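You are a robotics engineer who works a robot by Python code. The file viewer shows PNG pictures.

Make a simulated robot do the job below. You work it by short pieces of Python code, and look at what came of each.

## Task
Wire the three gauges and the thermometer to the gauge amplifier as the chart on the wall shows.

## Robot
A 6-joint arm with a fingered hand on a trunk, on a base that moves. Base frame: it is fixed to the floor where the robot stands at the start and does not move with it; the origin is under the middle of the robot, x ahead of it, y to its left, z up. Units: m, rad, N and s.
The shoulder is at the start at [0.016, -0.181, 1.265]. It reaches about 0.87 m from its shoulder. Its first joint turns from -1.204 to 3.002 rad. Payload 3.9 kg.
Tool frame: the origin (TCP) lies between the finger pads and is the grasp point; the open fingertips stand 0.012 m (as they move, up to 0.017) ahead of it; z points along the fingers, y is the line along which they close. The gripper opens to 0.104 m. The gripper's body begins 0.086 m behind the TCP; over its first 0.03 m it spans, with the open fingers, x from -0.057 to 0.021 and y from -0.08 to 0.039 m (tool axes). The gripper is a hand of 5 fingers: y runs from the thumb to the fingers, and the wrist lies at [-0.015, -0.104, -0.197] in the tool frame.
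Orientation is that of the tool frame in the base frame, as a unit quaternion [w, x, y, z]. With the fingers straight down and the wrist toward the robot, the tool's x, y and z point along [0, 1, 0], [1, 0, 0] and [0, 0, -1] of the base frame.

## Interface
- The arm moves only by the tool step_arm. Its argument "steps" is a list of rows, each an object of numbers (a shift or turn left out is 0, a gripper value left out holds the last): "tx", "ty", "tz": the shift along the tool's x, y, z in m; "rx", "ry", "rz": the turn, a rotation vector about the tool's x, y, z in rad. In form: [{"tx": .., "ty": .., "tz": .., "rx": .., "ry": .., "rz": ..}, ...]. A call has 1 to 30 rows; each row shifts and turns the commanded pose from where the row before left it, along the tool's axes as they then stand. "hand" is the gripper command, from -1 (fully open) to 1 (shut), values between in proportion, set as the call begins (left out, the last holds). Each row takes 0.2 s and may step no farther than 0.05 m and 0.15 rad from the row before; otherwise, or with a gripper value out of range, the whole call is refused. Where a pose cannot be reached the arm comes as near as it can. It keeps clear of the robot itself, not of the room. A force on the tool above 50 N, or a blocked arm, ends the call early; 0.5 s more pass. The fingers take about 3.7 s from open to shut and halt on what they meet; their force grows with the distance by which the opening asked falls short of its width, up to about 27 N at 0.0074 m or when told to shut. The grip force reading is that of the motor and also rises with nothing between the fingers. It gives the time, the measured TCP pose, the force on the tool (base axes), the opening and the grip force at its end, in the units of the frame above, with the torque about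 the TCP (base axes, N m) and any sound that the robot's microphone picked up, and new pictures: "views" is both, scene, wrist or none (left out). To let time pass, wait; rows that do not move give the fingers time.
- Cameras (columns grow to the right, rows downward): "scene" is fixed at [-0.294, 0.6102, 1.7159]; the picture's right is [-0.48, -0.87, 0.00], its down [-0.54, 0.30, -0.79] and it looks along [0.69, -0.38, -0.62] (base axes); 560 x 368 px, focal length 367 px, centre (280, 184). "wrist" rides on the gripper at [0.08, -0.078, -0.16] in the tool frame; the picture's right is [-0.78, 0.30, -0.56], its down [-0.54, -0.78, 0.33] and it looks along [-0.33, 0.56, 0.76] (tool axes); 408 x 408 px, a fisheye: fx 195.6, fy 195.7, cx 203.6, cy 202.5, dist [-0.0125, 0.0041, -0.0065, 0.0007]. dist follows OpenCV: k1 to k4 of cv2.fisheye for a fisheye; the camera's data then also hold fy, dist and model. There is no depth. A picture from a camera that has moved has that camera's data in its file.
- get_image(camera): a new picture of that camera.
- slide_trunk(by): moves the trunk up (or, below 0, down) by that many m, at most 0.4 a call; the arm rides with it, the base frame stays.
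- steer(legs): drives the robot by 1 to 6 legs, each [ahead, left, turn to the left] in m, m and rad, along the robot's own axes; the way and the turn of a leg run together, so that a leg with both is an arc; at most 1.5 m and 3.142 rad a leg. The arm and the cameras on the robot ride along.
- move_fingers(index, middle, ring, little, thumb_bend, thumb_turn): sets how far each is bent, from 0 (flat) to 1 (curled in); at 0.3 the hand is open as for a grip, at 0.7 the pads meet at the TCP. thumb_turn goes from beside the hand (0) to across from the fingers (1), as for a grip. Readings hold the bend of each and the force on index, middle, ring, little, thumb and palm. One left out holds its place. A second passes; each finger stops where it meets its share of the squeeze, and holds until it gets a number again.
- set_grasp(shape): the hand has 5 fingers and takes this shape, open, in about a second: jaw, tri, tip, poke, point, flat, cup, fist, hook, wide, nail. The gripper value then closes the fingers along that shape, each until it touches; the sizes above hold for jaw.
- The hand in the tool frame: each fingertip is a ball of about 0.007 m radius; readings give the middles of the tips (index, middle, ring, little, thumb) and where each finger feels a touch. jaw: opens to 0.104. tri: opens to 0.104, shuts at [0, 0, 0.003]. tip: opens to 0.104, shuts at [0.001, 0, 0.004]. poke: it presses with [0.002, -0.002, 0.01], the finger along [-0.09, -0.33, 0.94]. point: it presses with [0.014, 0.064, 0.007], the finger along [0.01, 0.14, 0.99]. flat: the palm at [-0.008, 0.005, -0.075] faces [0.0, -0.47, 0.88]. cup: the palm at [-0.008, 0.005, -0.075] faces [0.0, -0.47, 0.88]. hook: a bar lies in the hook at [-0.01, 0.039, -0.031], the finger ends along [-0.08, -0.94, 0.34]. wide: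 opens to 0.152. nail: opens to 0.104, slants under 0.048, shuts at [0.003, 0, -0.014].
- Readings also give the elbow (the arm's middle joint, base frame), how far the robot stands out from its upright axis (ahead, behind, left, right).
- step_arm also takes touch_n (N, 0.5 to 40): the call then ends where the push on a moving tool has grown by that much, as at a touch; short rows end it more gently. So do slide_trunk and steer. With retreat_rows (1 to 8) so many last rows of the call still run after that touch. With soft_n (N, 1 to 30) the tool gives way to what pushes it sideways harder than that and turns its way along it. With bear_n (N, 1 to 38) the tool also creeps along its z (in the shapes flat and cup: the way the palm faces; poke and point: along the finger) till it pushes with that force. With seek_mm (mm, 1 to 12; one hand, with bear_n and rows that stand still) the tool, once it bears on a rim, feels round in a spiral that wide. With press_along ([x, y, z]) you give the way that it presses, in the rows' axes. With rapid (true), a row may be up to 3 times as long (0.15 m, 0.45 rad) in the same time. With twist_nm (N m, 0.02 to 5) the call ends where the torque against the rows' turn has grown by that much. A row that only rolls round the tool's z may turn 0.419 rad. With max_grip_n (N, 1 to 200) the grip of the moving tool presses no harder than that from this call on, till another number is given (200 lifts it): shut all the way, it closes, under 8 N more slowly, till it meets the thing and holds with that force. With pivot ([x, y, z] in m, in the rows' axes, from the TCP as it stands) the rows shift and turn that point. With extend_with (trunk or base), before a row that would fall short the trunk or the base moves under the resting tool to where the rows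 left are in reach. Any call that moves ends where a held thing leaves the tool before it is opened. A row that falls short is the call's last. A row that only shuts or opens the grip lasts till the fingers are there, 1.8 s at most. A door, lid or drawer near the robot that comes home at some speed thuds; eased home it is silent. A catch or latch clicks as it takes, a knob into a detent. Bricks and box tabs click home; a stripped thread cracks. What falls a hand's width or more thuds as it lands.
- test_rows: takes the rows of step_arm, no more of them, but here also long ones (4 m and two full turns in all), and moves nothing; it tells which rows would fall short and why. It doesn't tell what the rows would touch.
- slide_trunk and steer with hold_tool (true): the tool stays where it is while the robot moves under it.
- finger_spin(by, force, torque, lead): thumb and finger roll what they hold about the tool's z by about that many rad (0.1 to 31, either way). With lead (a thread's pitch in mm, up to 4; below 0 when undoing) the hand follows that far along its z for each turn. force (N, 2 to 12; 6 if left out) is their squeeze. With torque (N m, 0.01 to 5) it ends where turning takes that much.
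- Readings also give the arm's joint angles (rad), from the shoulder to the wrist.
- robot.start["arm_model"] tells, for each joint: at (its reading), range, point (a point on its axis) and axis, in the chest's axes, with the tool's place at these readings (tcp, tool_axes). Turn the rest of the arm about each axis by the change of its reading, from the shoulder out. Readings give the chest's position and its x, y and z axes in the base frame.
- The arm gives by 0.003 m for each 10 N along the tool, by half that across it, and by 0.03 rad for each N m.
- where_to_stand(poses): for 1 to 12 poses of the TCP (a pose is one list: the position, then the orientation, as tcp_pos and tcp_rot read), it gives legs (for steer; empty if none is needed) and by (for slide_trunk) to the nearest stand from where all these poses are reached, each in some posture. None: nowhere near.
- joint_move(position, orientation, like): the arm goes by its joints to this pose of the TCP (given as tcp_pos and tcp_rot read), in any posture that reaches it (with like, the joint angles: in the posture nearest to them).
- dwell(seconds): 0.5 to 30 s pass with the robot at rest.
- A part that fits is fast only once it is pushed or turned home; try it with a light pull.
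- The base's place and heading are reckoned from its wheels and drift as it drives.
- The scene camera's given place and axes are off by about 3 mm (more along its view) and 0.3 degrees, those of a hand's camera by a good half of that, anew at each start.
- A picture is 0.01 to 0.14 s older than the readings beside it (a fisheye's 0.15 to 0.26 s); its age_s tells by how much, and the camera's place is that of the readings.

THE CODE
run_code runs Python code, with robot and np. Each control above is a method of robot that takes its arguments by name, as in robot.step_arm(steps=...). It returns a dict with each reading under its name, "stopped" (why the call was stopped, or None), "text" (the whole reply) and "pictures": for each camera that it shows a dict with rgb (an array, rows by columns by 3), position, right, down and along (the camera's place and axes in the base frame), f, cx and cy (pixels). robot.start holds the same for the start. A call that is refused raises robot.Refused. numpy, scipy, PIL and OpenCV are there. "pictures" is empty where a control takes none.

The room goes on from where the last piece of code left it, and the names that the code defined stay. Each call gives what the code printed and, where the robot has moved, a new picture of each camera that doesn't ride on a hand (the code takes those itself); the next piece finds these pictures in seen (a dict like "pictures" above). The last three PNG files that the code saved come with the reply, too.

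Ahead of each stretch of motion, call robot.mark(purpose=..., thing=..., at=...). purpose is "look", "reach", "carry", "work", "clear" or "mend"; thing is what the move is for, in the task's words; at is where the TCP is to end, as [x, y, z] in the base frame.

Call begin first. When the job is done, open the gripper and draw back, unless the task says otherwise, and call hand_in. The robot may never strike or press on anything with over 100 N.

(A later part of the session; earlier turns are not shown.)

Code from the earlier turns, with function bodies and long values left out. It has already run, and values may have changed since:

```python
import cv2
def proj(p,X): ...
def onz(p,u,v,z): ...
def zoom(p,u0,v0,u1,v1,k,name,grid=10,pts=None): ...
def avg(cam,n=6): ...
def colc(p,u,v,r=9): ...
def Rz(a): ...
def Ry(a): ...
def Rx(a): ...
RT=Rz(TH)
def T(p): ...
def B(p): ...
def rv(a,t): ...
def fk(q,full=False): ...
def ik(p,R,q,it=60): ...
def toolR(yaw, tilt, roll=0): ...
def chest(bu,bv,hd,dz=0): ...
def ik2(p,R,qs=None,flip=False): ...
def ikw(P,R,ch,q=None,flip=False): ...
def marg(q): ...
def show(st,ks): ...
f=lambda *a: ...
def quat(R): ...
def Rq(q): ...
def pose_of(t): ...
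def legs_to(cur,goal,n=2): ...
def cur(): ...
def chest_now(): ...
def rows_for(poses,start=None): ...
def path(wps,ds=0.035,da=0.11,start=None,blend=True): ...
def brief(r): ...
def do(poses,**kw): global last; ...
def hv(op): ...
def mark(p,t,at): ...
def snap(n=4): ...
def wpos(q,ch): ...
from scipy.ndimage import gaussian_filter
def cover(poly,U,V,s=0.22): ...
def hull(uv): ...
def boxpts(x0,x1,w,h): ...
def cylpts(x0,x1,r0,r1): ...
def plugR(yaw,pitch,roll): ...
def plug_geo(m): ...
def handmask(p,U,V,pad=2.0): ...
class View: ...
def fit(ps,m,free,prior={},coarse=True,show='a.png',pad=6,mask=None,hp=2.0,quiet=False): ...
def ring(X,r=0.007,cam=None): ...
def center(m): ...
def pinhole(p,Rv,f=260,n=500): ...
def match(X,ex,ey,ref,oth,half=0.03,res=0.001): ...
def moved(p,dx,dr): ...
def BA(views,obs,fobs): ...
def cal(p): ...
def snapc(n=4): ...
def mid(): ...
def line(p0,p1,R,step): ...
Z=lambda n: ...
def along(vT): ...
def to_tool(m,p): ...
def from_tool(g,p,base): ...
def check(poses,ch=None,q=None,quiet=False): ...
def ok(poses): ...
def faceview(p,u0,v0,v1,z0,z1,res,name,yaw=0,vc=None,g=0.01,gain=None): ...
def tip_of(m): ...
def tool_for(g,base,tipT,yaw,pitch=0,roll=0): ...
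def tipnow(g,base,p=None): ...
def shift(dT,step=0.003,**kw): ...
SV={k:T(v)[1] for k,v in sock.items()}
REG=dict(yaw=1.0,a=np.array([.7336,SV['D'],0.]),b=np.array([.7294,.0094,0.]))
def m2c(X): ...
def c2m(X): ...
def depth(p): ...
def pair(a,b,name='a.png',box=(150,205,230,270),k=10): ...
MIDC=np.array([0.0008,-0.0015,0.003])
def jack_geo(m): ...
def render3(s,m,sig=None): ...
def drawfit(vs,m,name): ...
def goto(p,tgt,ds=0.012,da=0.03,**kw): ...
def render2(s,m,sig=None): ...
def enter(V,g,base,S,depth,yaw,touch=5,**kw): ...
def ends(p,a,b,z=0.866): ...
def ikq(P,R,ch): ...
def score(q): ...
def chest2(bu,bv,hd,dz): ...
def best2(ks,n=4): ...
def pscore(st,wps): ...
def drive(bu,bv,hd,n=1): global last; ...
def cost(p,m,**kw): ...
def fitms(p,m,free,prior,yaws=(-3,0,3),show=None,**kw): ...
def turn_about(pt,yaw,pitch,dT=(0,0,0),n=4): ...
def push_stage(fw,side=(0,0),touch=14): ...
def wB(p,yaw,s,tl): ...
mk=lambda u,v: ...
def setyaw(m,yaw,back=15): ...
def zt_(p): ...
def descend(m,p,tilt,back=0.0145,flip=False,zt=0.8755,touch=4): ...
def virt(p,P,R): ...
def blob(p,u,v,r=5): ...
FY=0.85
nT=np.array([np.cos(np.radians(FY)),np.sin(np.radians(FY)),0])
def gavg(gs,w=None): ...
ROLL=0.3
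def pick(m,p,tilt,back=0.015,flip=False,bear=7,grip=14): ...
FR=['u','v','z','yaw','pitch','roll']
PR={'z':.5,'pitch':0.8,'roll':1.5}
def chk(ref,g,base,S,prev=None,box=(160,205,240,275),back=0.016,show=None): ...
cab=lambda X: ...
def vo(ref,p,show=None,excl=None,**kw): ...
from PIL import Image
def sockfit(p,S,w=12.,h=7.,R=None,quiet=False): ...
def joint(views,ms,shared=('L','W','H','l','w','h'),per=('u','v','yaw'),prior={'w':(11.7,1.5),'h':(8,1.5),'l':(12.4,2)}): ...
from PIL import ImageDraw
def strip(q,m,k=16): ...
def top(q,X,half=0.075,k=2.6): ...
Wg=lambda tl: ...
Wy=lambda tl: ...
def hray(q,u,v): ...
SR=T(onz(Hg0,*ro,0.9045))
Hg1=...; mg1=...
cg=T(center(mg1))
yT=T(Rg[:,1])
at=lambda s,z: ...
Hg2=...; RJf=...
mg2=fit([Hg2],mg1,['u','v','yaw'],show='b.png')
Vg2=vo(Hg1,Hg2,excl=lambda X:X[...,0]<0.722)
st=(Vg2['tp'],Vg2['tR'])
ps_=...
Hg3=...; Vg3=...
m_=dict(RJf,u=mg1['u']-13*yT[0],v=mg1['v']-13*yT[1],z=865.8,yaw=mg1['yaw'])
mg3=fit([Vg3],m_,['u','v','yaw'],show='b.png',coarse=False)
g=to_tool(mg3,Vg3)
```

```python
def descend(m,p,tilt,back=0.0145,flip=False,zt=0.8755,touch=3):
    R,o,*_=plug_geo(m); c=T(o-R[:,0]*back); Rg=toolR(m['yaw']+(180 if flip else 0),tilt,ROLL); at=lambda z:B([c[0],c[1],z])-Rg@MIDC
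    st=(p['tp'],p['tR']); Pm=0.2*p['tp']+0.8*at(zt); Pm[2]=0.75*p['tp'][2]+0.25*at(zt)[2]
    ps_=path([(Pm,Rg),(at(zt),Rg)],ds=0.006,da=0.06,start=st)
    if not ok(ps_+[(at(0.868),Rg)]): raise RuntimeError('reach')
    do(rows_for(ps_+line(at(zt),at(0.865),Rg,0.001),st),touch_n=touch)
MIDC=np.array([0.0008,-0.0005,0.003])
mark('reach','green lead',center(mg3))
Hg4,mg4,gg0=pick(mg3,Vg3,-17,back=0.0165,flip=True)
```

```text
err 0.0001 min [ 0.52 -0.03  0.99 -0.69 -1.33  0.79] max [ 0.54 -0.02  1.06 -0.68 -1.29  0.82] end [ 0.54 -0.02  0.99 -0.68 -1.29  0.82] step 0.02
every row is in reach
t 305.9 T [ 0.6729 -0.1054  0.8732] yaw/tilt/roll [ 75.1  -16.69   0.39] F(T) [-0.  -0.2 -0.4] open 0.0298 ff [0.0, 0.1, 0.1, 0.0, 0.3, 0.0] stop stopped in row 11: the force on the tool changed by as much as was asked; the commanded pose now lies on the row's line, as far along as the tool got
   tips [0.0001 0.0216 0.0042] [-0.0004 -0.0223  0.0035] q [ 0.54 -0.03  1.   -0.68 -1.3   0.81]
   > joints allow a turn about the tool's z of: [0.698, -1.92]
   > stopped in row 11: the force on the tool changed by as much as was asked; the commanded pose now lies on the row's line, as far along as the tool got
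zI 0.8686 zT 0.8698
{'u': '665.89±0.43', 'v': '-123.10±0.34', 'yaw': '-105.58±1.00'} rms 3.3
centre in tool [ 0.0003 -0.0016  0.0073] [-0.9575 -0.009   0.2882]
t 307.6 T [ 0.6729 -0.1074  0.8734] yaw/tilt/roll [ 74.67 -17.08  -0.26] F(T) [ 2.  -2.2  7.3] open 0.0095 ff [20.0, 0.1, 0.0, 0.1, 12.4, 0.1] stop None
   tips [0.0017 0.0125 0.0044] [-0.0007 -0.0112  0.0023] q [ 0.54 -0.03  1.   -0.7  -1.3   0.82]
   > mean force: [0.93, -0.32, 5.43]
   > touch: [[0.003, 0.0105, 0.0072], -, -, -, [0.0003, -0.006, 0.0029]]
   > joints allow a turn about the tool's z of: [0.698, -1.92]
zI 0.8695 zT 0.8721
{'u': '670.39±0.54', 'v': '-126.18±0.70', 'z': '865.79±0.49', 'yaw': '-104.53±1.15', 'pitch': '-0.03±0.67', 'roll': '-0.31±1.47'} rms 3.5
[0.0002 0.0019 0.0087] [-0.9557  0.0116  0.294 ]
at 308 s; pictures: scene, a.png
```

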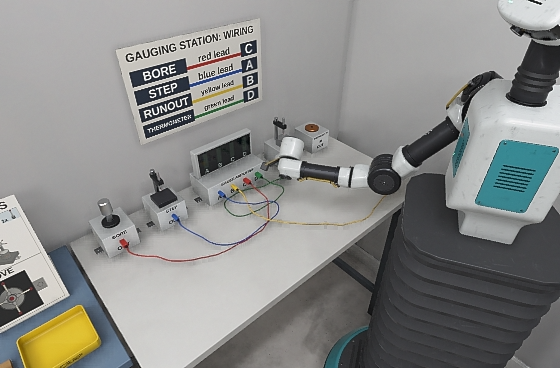

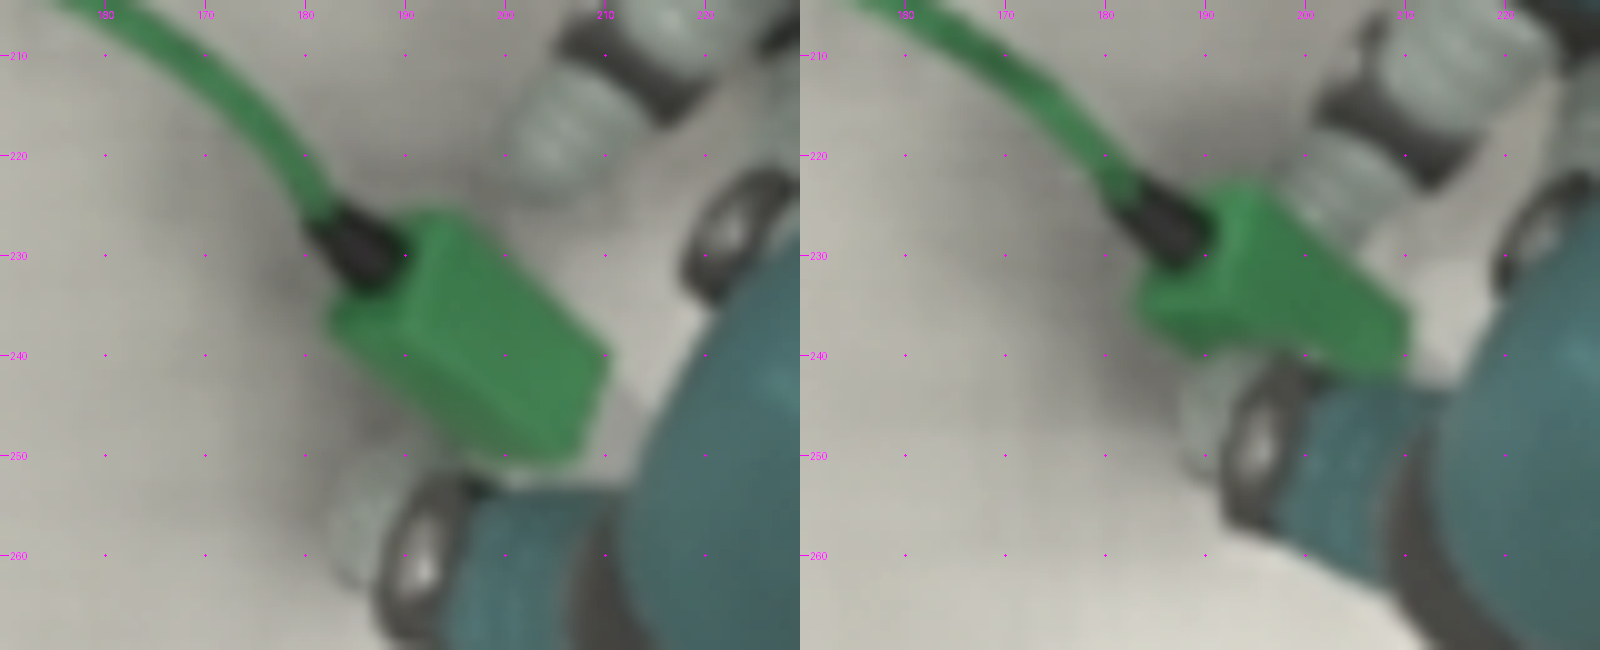

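```python
STc=m2c([0.7336,SV['THERM'],0.9045]); print(STc)
mark('carry','green lead',B(STc+[-0.02,0,0.007]))
P,R=cur()
r=do(rows_for(line(P,P+B([-0.001,-0.002,0.014]),R,0.004)))
Hg5=snapc()
m2=fit([Hg5],from_tool(gg0,Hg5,RJf),FR,prior=PR,coarse=False,show=None); gg1=to_tool(m2,Hg5); print(gg1[0]-gg1[1][:,0]*0.0165,gg1[1][:,0])
pair(Hg4,Hg5,box=(150,205,230,270))
sc=avg('scene'); zoom(sc,200,140,340,240,9,'b.png',grid=0)
```

```text
[ 0.7356 -0.3466  0.9045]
t 309.0 T [ 0.6718 -0.1079  0.8834] yaw/tilt/roll [ 74.85 -17.     0.34] F(T) [ 0.5 -0.4 -1. ] open 0.0105 ff [6.1, 0.0, 0.1, 0.0, 6.0, 0.1] stop None
   tips [0.0011 0.0137 0.0033] [ 0.0011 -0.0125  0.0033] q [ 0.54 -0.03  1.04 -0.68 -1.33  0.79]
   > touch: [[0.0013, 0.0081, 0.0034], -, -, -, [0.0015, -0.007, 0.0033]]
   > joints allow a turn about the tool's z of: [0.698, -1.92]
{'u': '667.30±0.51', 'v': '-124.75±0.64', 'z': '874.66±0.49', 'yaw': '-108.92±1.08', 'pitch': '-0.20±0.76', 'roll': '-1.02±1.47'} rms 4.8
[0.001  0.0008 0.0084] [-0.9533 -0.0645  0.2949]
at 309 s; pictures: scene, a.png, b.png
```

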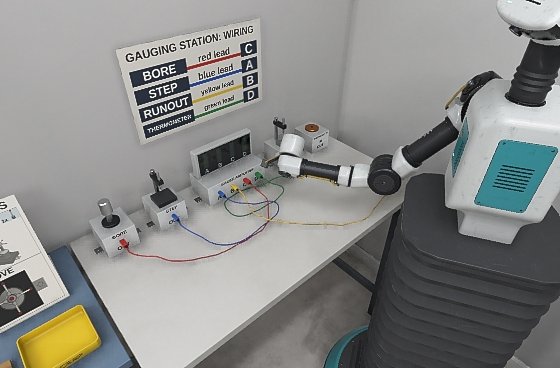

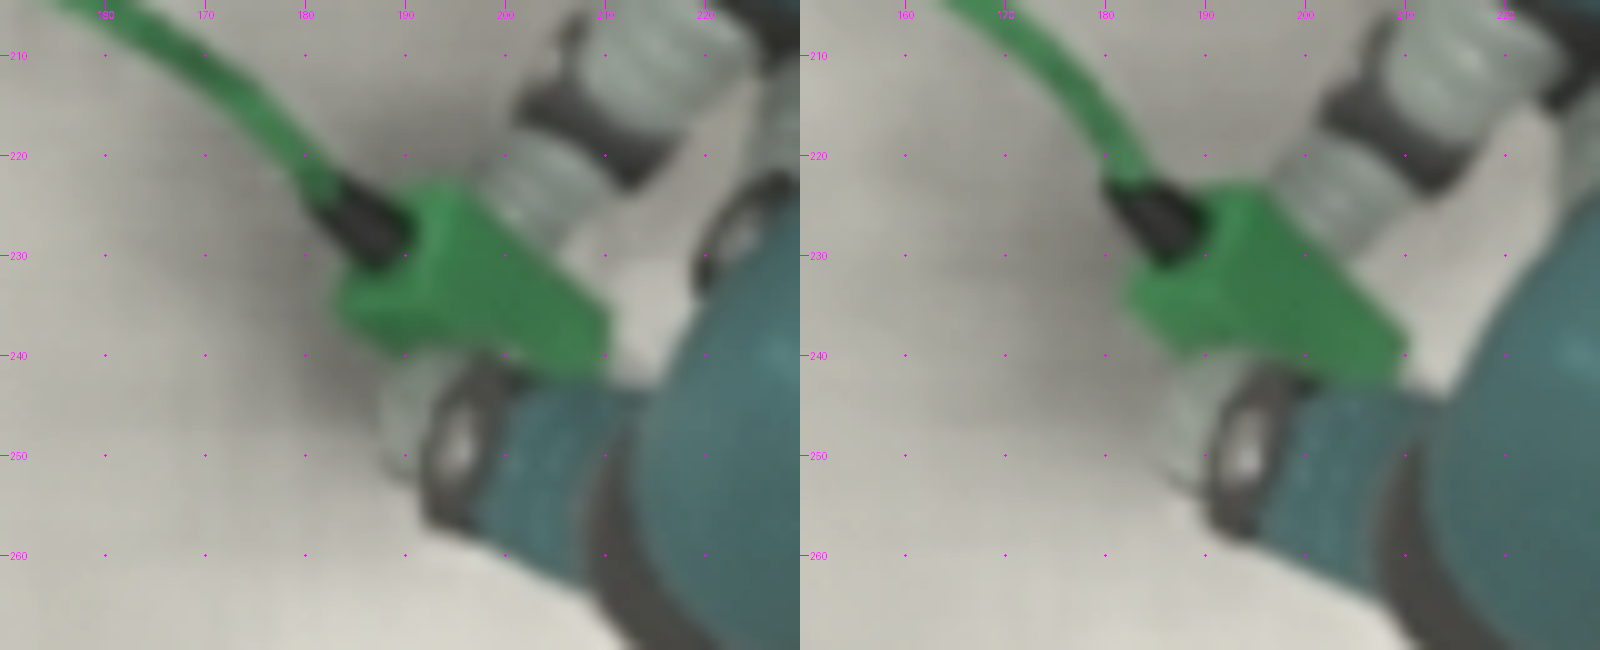

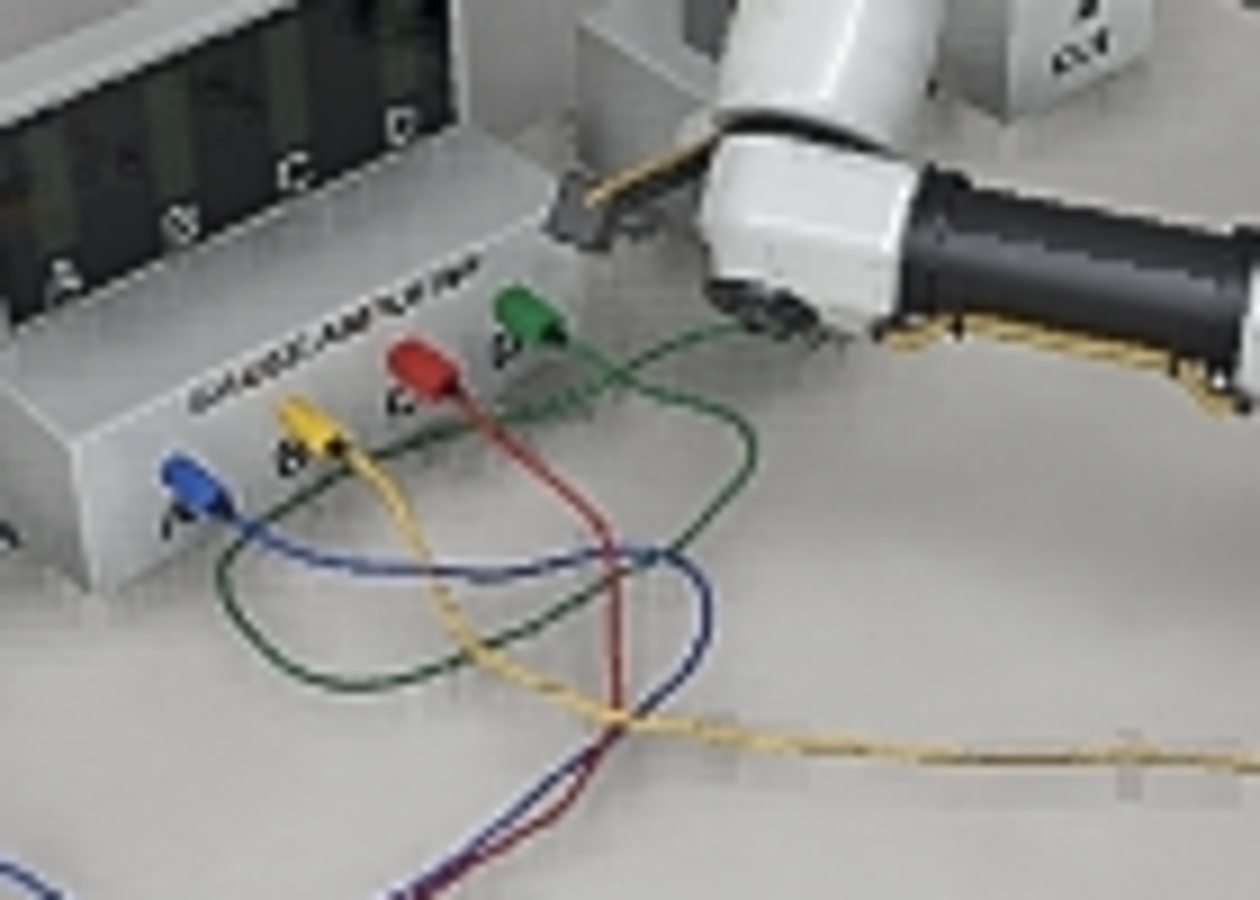

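```python
wps=[(B([0.655,-0.155,0.897]),toolR(76,-17,0)),(B([0.632,-0.27,0.905]),toolR(98,-17,0))]
ps_=path(wps,ds=0.013,da=0.06); print(len(ps_))
fut=[(B([0.635,-0.33,0.92]),toolR(130,-17,0)),(B([0.665,-0.325,0.935]),toolR(183,-17,0)),(B([0.73,-0.347,0.912]),toolR(185,-17,0))]
if ok(ps_+fut):
    r=do(ps_+[ps_[-1]]*0); Hg6=snapc(); zoom(Hg6,0,0,408,408,3,'c.png',grid=0,pts=proj(Hg6,B(STc))[None]); pair(Hg5,Hg6,box=(150,205,230,270))
    sc=avg('scene'); zoom(sc,200,140,340,240,9,'b.png',grid=0)
```

```text
16
err 0.0001 min [-0.31 -0.02  0.73 -0.67 -1.4  -1.86] max [ 0.65  1.04  1.83  1.59 -0.79  0.78] end [ 0.65  0.8   0.73  1.3  -1.4  -1.86] step 1.57
every row is in reach
t 312.7 T [ 0.6319 -0.2713  0.9046] yaw/tilt/roll [ 98.3  -16.82   0.28] F(T) [ 0.5 -0.7 -0.7] open 0.0092 ff [5.8, 0.1, 0.0, 0.0, 5.9, 0.1] stop None
   tips [0.0011 0.0137 0.0033] [-0.0013 -0.0129  0.003 ] q [ 0.05  0.42  1.74 -0.09 -1.29  0.38]
   > touch: [[0.0009, 0.0077, 0.0039], -, -, -, [-0.001, -0.0072, 0.0035]]
   > joints allow a turn about the tool's z of: [2.618, -2.094]
at 313 s; pictures: scene, c.png, a.png, b.png
```

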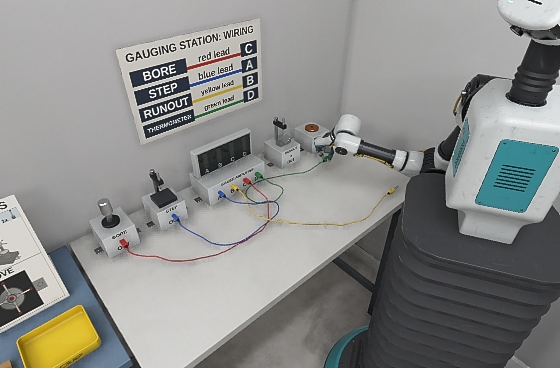

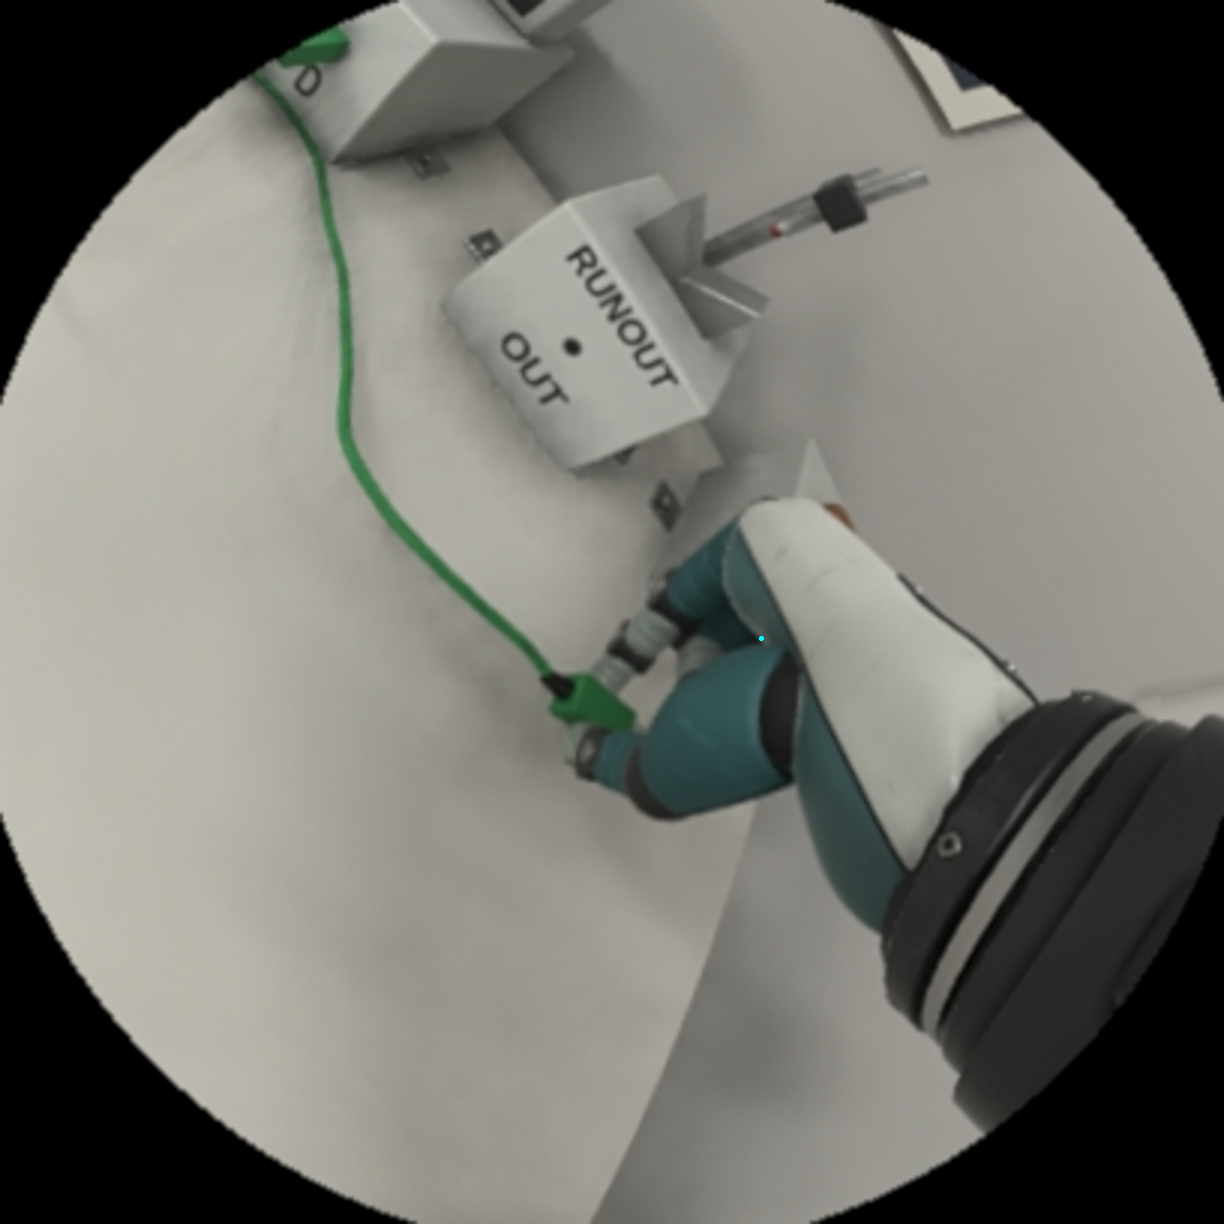

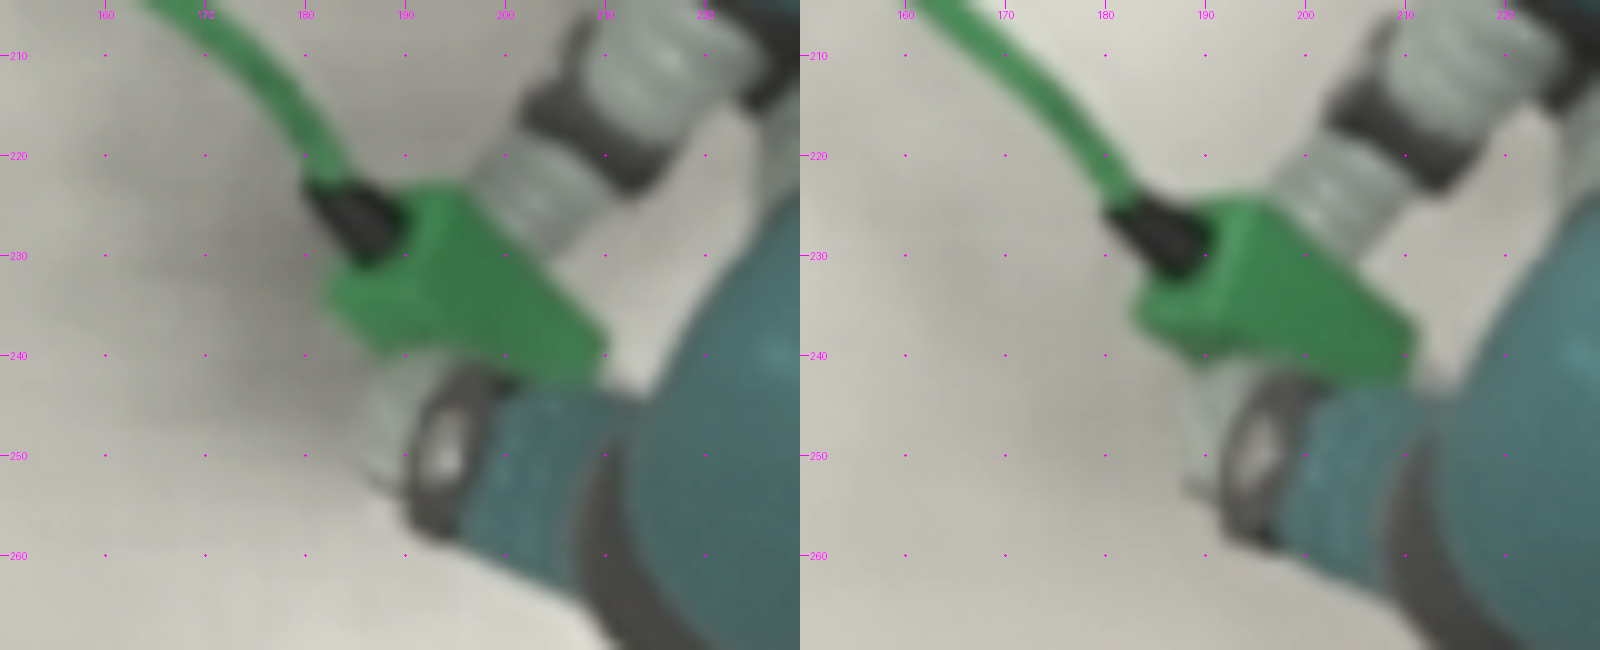

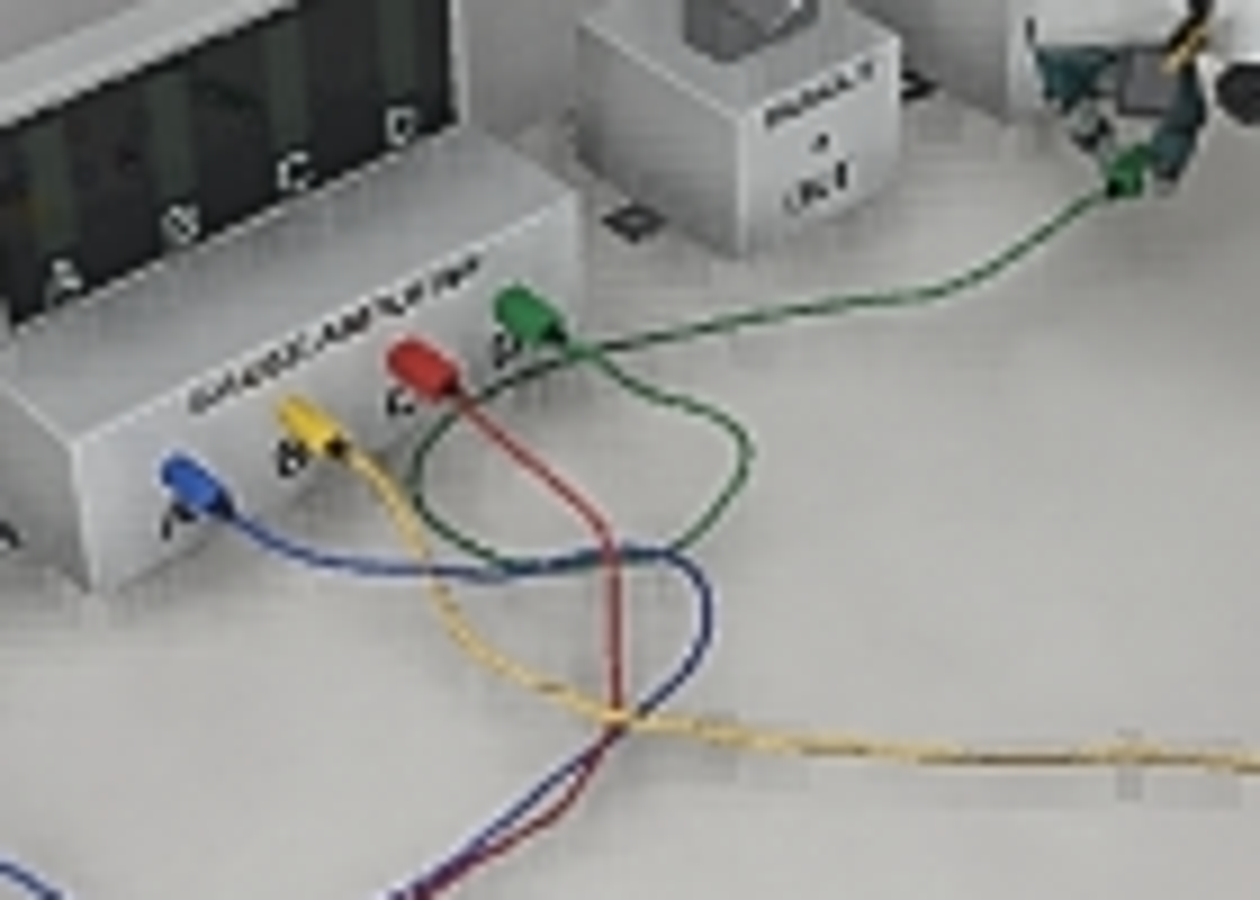

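```python
m_=from_tool(gg0,Hg6,RJf); m_=fitms(Hg6,m_,['u','v','yaw'],{}); gg=to_tool(m_,Hg6); print(gg[0]-gg[1][:,0]*0.0165,gg[1][:,0])
SR2=T(onz(Hg6,*blob(Hg6,190.5,115.5,5),0.9045)); print(SR2,SR)
Pv,Rv=tool_for(gg,RJf,STc+[-0.034,0.024,0.028],FY); print(proj(virt(Hg6,Pv,Rv),B(STc)),T(Pv))
ps_=path([(B([0.642,-0.312,0.918]),toolR(132,-17,0)),(Pv,Rv)],ds=0.012,da=0.09); print(len(ps_))
if ok(ps_+[tool_for(gg,RJf,STc+[-0.006,0,0],FY),tool_for(gg,RJf,STc+[0.024,0,0],FY)]):
    r=do(ps_); Hg7=snapc(); zoom(Hg7,0,0,408,408,3,'c.png',grid=0,pts=proj(Hg7,B(STc))[None]); pair(Hg6,Hg7,box=(160,205,240,295))
```

```text
[(np.float64(5.83), -79.5), (np.float64(5.83), -79.5), (np.float64(5.83), -79.5)]
{'u': 636.66, 'v': -290.26, 'yaw': -79.54}
[-0.0001  0.0012  0.0088] [-0.9551  0.0395  0.2937]
[ 0.7317 -0.1784  0.9045] [ 0.7332 -0.1758  0.9045]
[204.5945 276.1507] [ 0.67   -0.3243  0.9409]
18
err 0.0001 min [-0.21  0.45  0.9  -0.04 -1.3  -1.67] max [ 0.52  1.08  1.81  1.56 -0.76  0.36] end [ 0.52  0.83  0.9   1.36 -1.3  -1.67] step 0.29
every row is in reach
t 316.8 T [ 0.6684 -0.325   0.941 ] yaw/tilt/roll [178.67 -17.39  -0.62] F(T) [-0.1  0.   0.1] open 0.0102 ff [6.1, 0.0, 0.0, 0.0, 6.2, 0.0] stop None
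   tips [0.0011 0.0137 0.0033] [ 0.0005 -0.0139  0.002 ] q [ 0.05  1.06  1.5   1.57 -1.06 -1.32]
   > touch: [[0.0004, 0.0077, 0.0038], -, -, -, [0.0001, -0.0075, 0.003]]
   > joints allow a turn about the tool's z of: [0.524, -1.222]
at 317 s; pictures: scene, c.png, a.png
```

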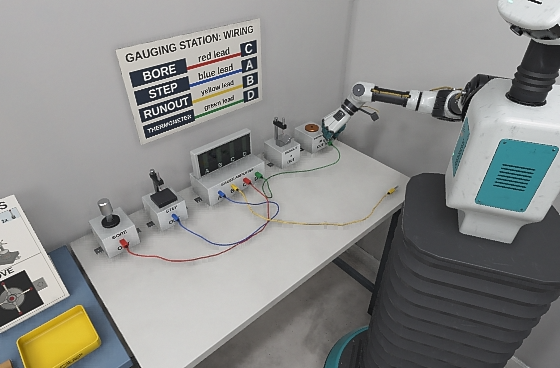

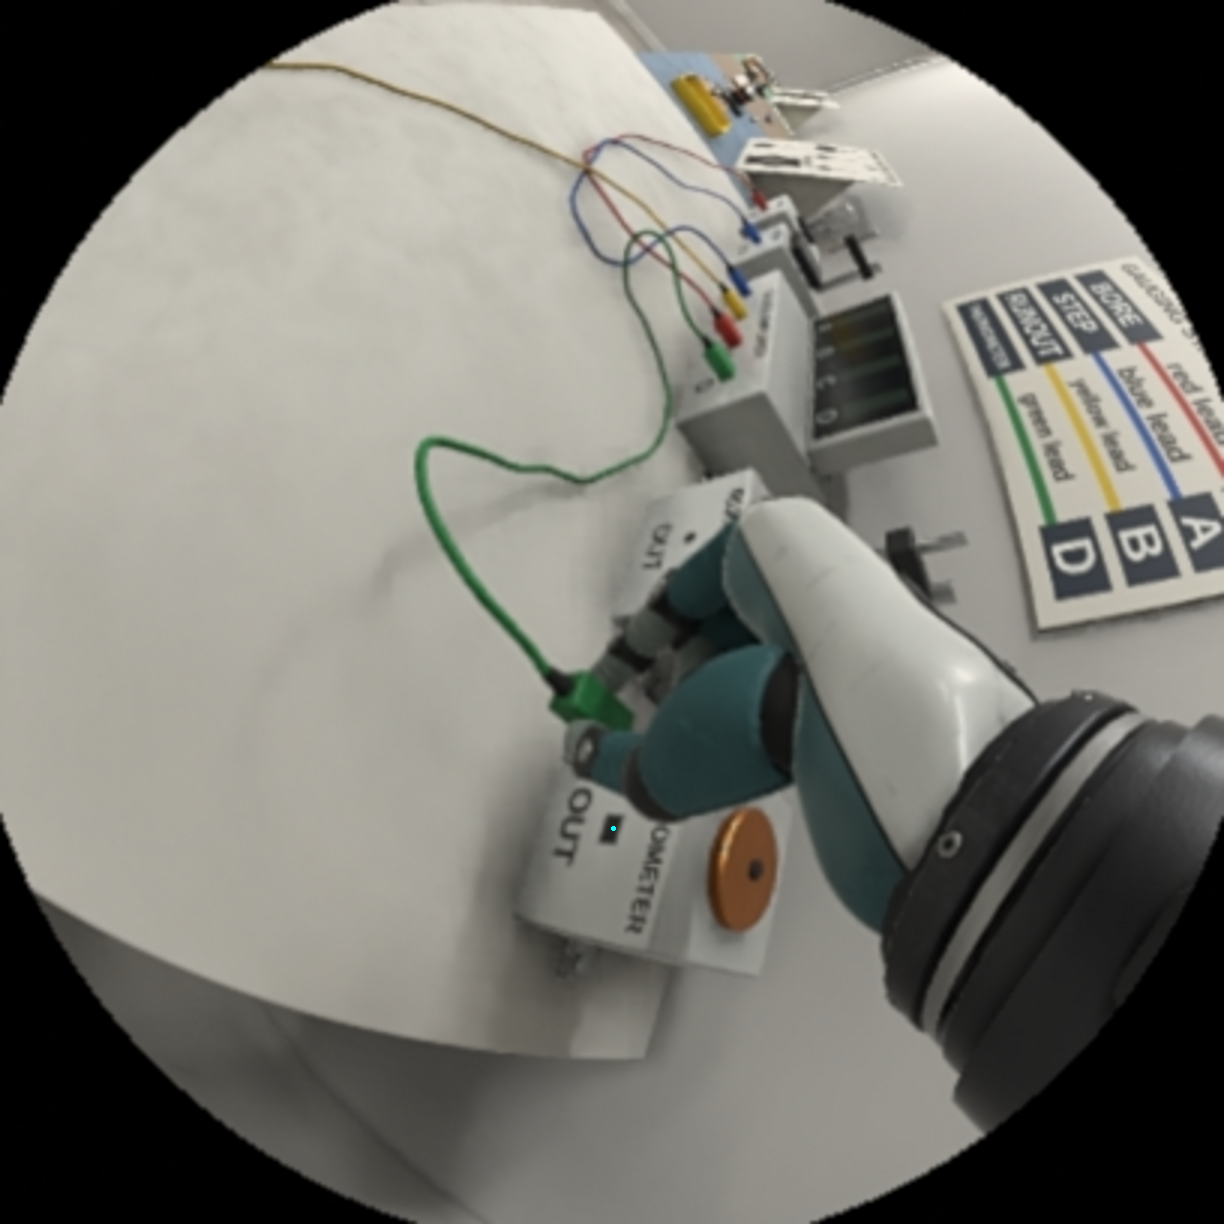

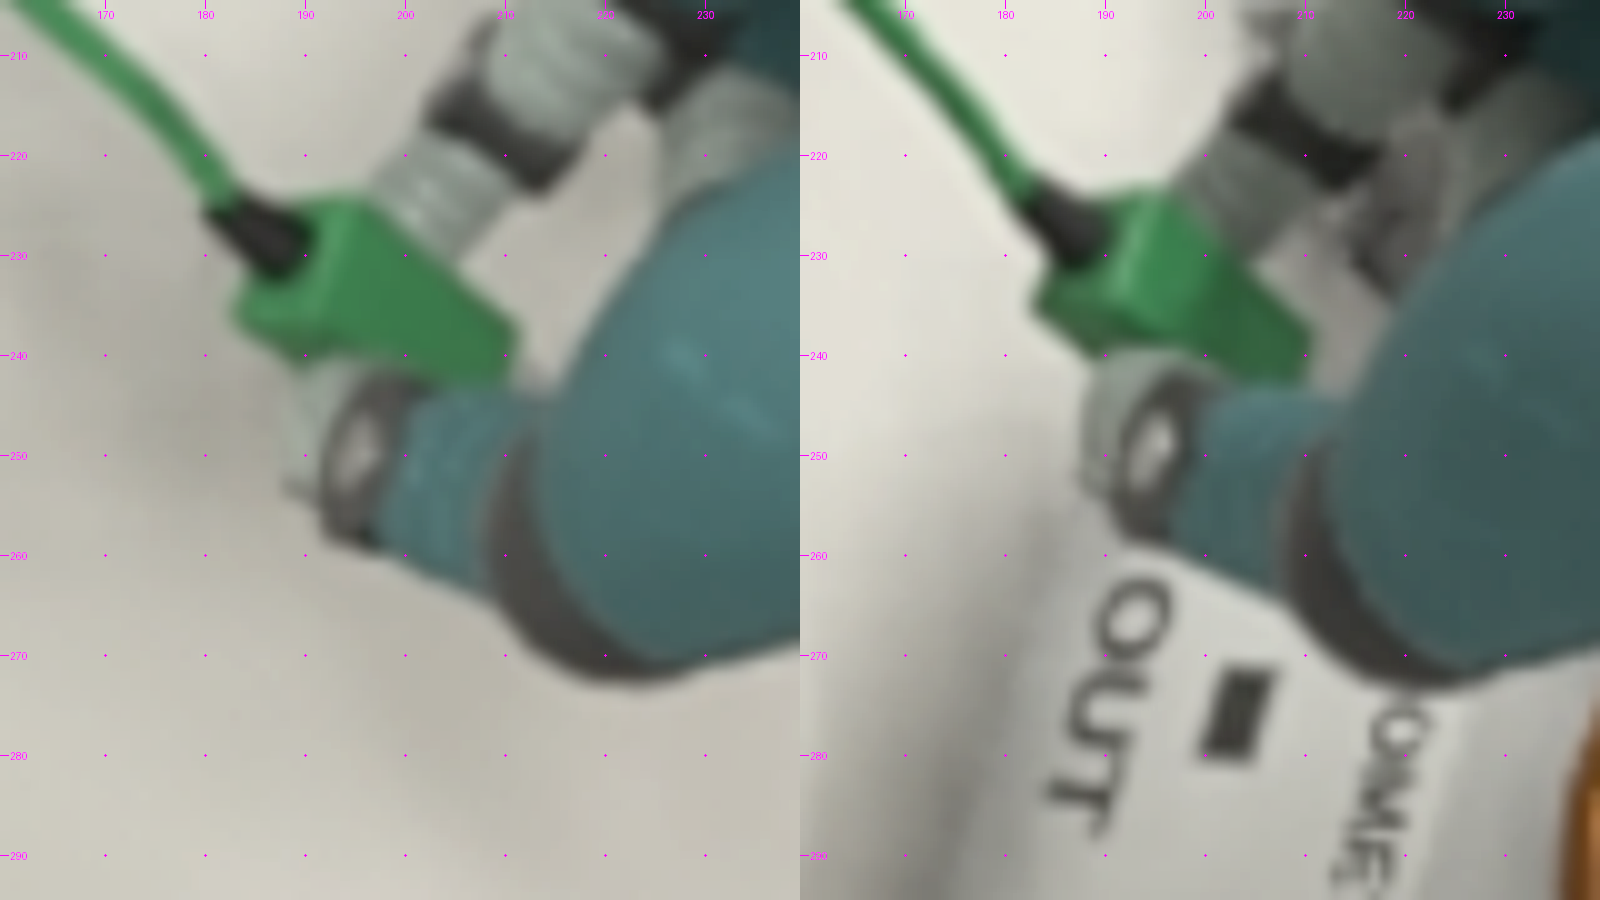

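```python
tpx=blob(Hg7,203.3,276,7); print(tpx); tpx=sockfit(Hg7,STc); print(tpx)
ro=blob(Hg7,229.5,179,4)
for z in (0.903,0.905,0.907):
    A_=T(onz(Hg7,*ro,z)); C_=T(onz(Hg7,*tpx,z)); d=A_-C_; print(z,A_,C_,np.linalg.norm(d),np.degrees(np.arctan2(-d[0],d[1])),SV['RUNOUT']-SV['THERM'])
STn=T(onz(Hg7,*tpx,0.9046)); print(STn)
gtmp=(gg[0]-0.0009*np.array([0.294,0,0.956]),gg[1])
m_=fitms(Hg7,from_tool(gtmp,Hg7,RJf),['u','v','yaw'],{},show='c.png'); gg=to_tool(m_,Hg7); print(gg[0]-gg[1][:,0]*0.0165,gg[1][:,0],m_['pitch'],m_['roll'])
fit([Hg7],m_,FR,prior={'z':.5,'pitch':5,'roll':8},coarse=False,show=None)
REG.update(a=np.array([0.7336,SV['THERM'],0]),b=np.array([STn[0],STn[1],0])); HT=Hg7
cab=lambda X:(X[...,2]<0.8635)&(X[...,0]<0.724)
if np.hypot(*(tpx-[203.3,276]))<0.6:
    st=(Hg7['tp'],Hg7['tR'])
    ps_=path([tool_for(gg,RJf,STn+[-0.02,0.005,0.008],FY),tool_for(gg,RJf,STn-0.006*nT,FY)],ds=0.009,da=0.03,start=st)
    r=do(rows_for(ps_,st))
    Hg8,Vg8,gg8=chk(HT,gg,RJf,STn,Hg7,show='b.png',back=0.0165)
```

```text
[203.2021 276.0225]
[-1.01 -1.14 11.96  9.23  0.73] rms 2.2 [ 34. 145.]
[203.0759 276.3915]
0.903 [ 0.7327 -0.177   0.903 ] [ 0.736  -0.3475  0.903 ] 0.17048237592656296 1.1022278893263444 0.17079513709560695
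0.905 [ 0.7305 -0.1798  0.905 ] [ 0.7337 -0.3482  0.905 ] 0.16842925332074382 1.1022278893263098 0.17079513709560695
0.907 [ 0.7282 -0.1825  0.907 ] [ 0.7314 -0.3488  0.907 ] 0.1663761307149248 1.102227889326312 0.17079513709560695
[ 0.7342 -0.348   0.9046]
[(np.float64(7.74), -1.4), (np.float64(7.74), -1.3), (np.float64(7.74), -1.3)]
{'u': 688.07, 'v': -324.39, 'yaw': -1.41}
[0.0007 0.0009 0.0076] [-0.9559 -0.0038  0.2935] 0.37280997176450525 -0.0005607185609750023
{'u': '690.32±0.75', 'v': '-324.28±0.48', 'z': '934.07±0.49', 'yaw': '-5.45±1.36', 'pitch': '7.31±1.91', 'roll': '-4.86±3.36'} rms 7.2
t 318.7 T [ 0.6969 -0.3488  0.9127] yaw/tilt/roll [-179.36  -16.96   -0.6 ] F(T) [-0.1  0.3  0.1] open 0.0102 ff [6.1, 0.1, 0.0, 0.0, 6.2, 0.0] stop None
   tips [0.0011 0.0137 0.0033] [ 0.0005 -0.0139  0.002 ] q [ 0.29  0.92  1.17  1.49 -1.24 -1.57]
   > touch: [[0.0012, 0.0087, 0.0035], -, -, -, [0.0003, -0.0066, 0.0027]]
   > joints allow a turn about the tool's z of: [4.363, -0.873]
vo [-2.93  0.08 -0.48 -0.02 -0.01  0.19] sd [0.51 0.5  0.45 0.06 0.11 0.08] n 25 med px 0.52
[(np.float64(7.35), 0.4), (np.float64(7.35), 0.4), (np.float64(7.35), 0.5)]
{'u': 713.56, 'v': -347.54, 'yaw': 0.41}
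in tool [0.001  0.0008 0.0075] [-0.9559 -0.0106  0.2934]
tip-S old g: vo [-7.9  0.9  0.5] read [-5.   0.7  1. ] | new g [-8.2  0.6  0.5] front-S [-20.6   0.5   0.5]
at 319 s; pictures: scene, c.png, b.png, a.png
```

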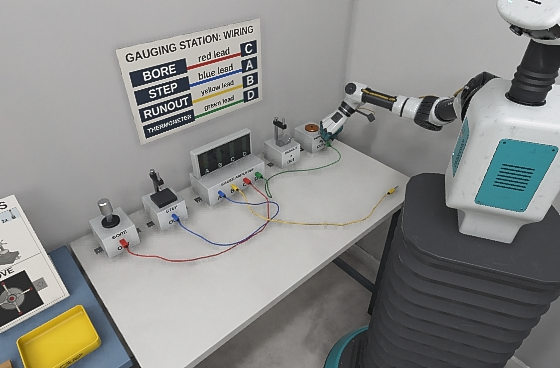

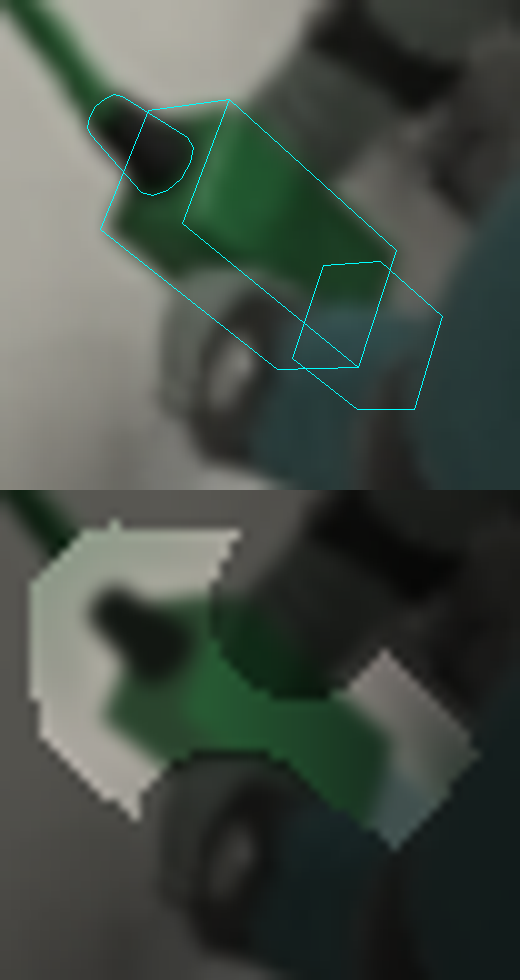

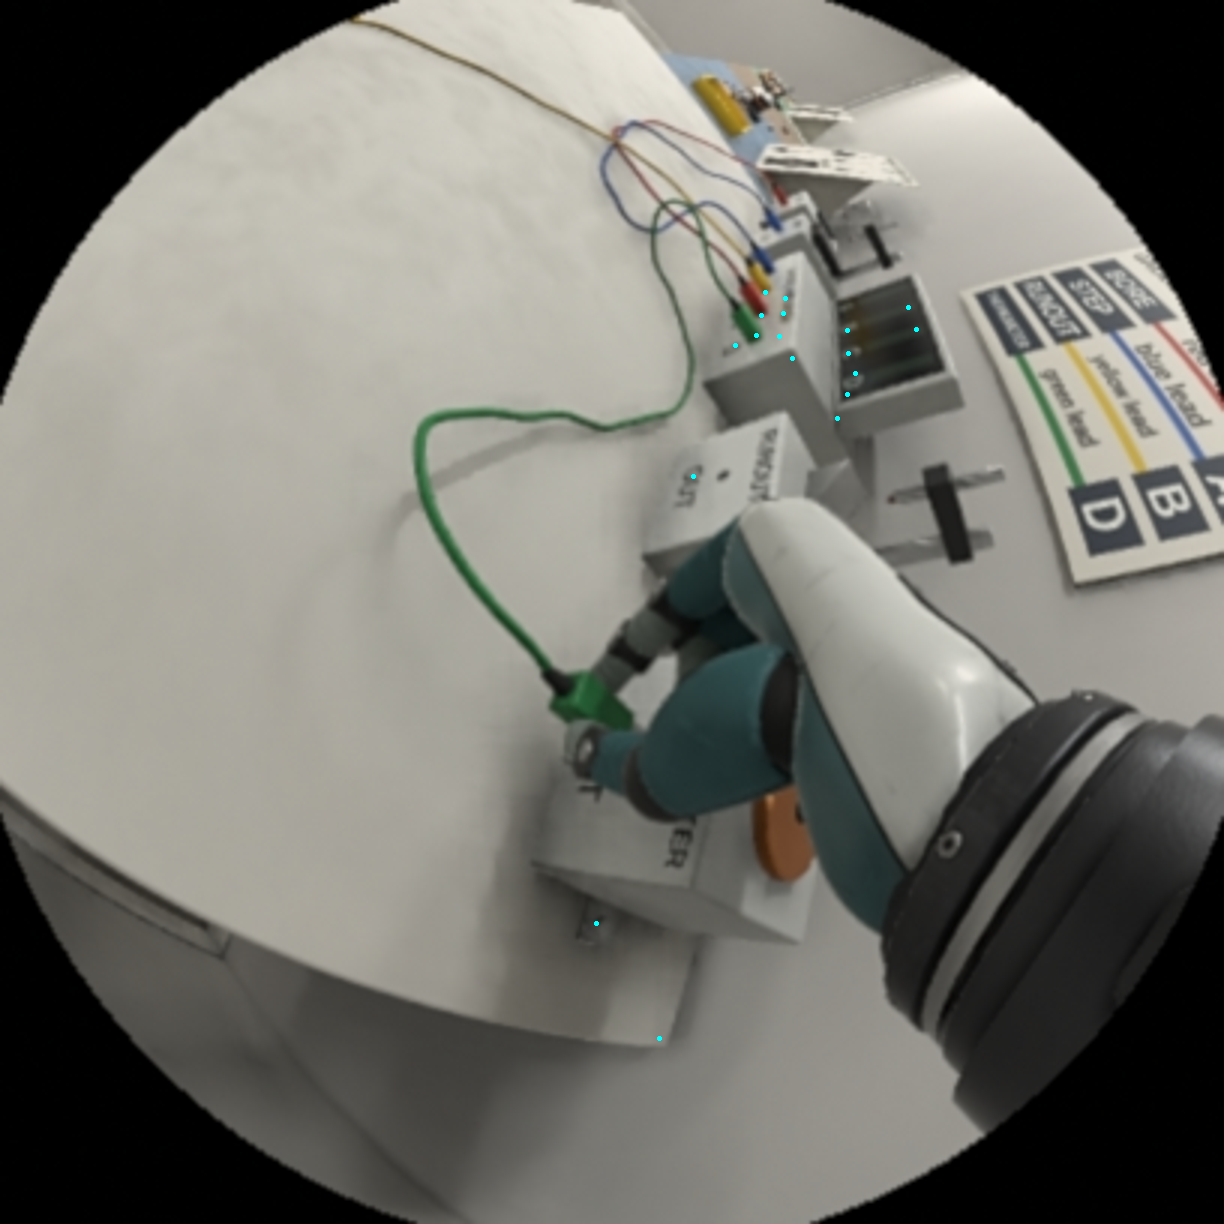

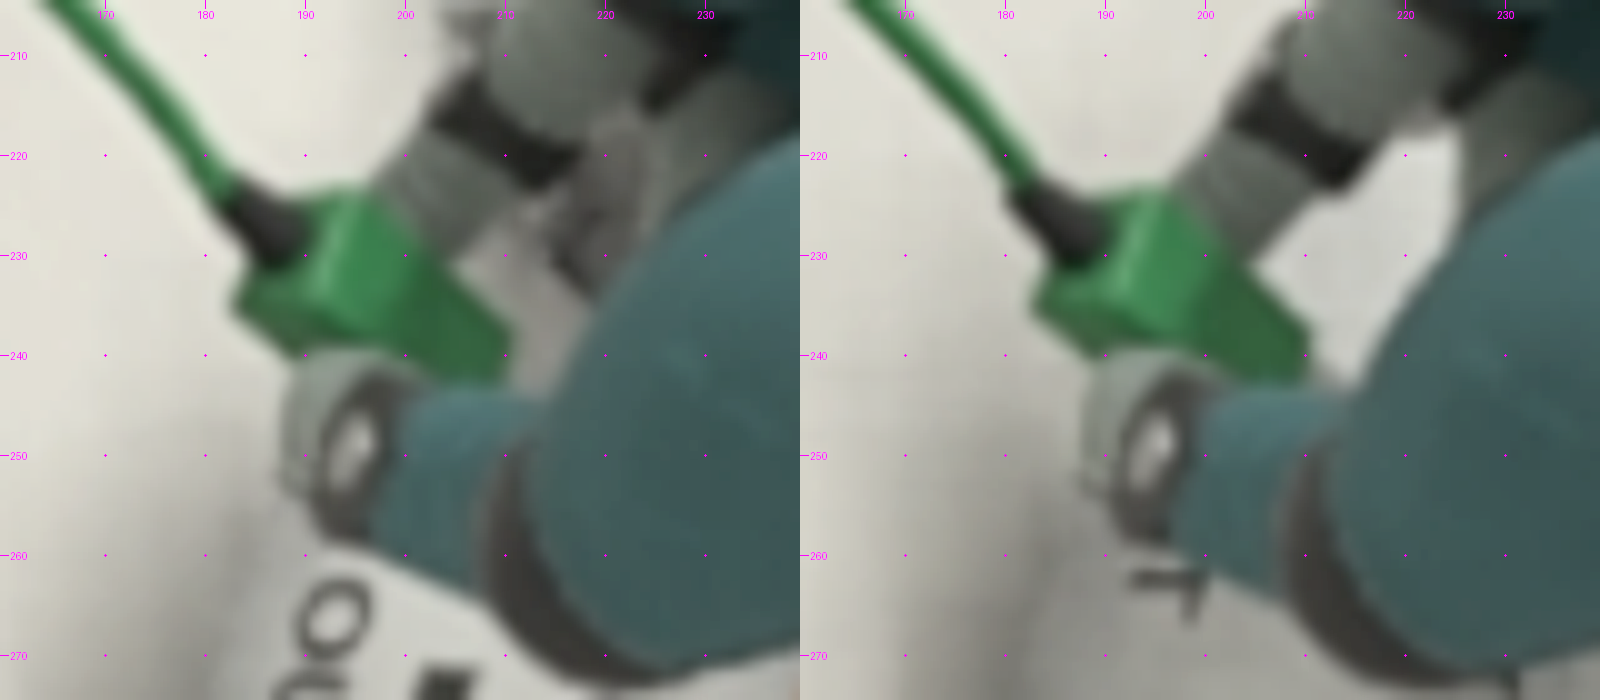

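```python
def face(q,S,half=(0.06,0.05),k=6):
    e1=np.array([nT[1],-nT[0],0]); a,b=np.meshgrid(np.arange(-half[0]*1000,half[0]*1000,1/k),np.arange(-half[1]*1000,half[1]*1000,1/k))
    X=(S+(a[...,None]*e1+b[...,None]*np.array([0,0,-1.]))/1000)@RT.T; uv=proj(q,X).astype(np.float32)
    return cv2.remap(q['f32'].astype(np.float32),uv[...,0],uv[...,1],cv2.INTER_CUBIC)
def fshift(F0,F1,box,k=6,half=(60,50),s=5):
    x0,y0,x1,y1=[int((c+h)*k) for c,h in zip(box,half*2)]; pr=lambda F:(lambda g:g-gaussian_filter(g,18))(np.log(F.mean(2).clip(1)+5)).astype(np.float32)
    c=cv2.matchTemplate(pr(F0)[y0-s*k:y1+s*k,x0-s*k:x1+s*k],pr(F1)[y0:y1,x0:x1],cv2.TM_CCOEFF_NORMED); j,i=np.unravel_index(c.argmax(),c.shape)
    print('face content appears shifted in new view by dv %.2f dz %.2f  (ncc %.2f)'%((i-s*k)/k,(j-s*k)/k,c.max())); return np.array([0,(i-s*k)/k,(j-s*k)/k])/1000
STn=T(onz(Hg7,203.2,276.03,0.9039)); print(STn)
F0,F1=face(Hg7,STn),face(Vg8,STn)
im=Image.fromarray((np.hstack([F0,F1])*1.3).clip(0,255).astype(np.uint8)); D=ImageDraw.Draw(im)
for x in range(0,1440,60):
    for y in range(0,600,60): D.ellipse([x-1,y-1,x+1,y+1],fill='magenta')
im.save('a.png')
s1=fshift(F0,F1,(22,-27,42,-12)); s2=fshift(F0,F1,(14,10,22,26))
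```

```text
[ 0.735  -0.3473  0.9039]
face content appears shifted in new view by dv 0.50 dz -0.50  (ncc 0.64)
face content appears shifted in new view by dv 0.33 dz -0.67  (ncc 0.89)
at 319 s; pictures: a.png
```

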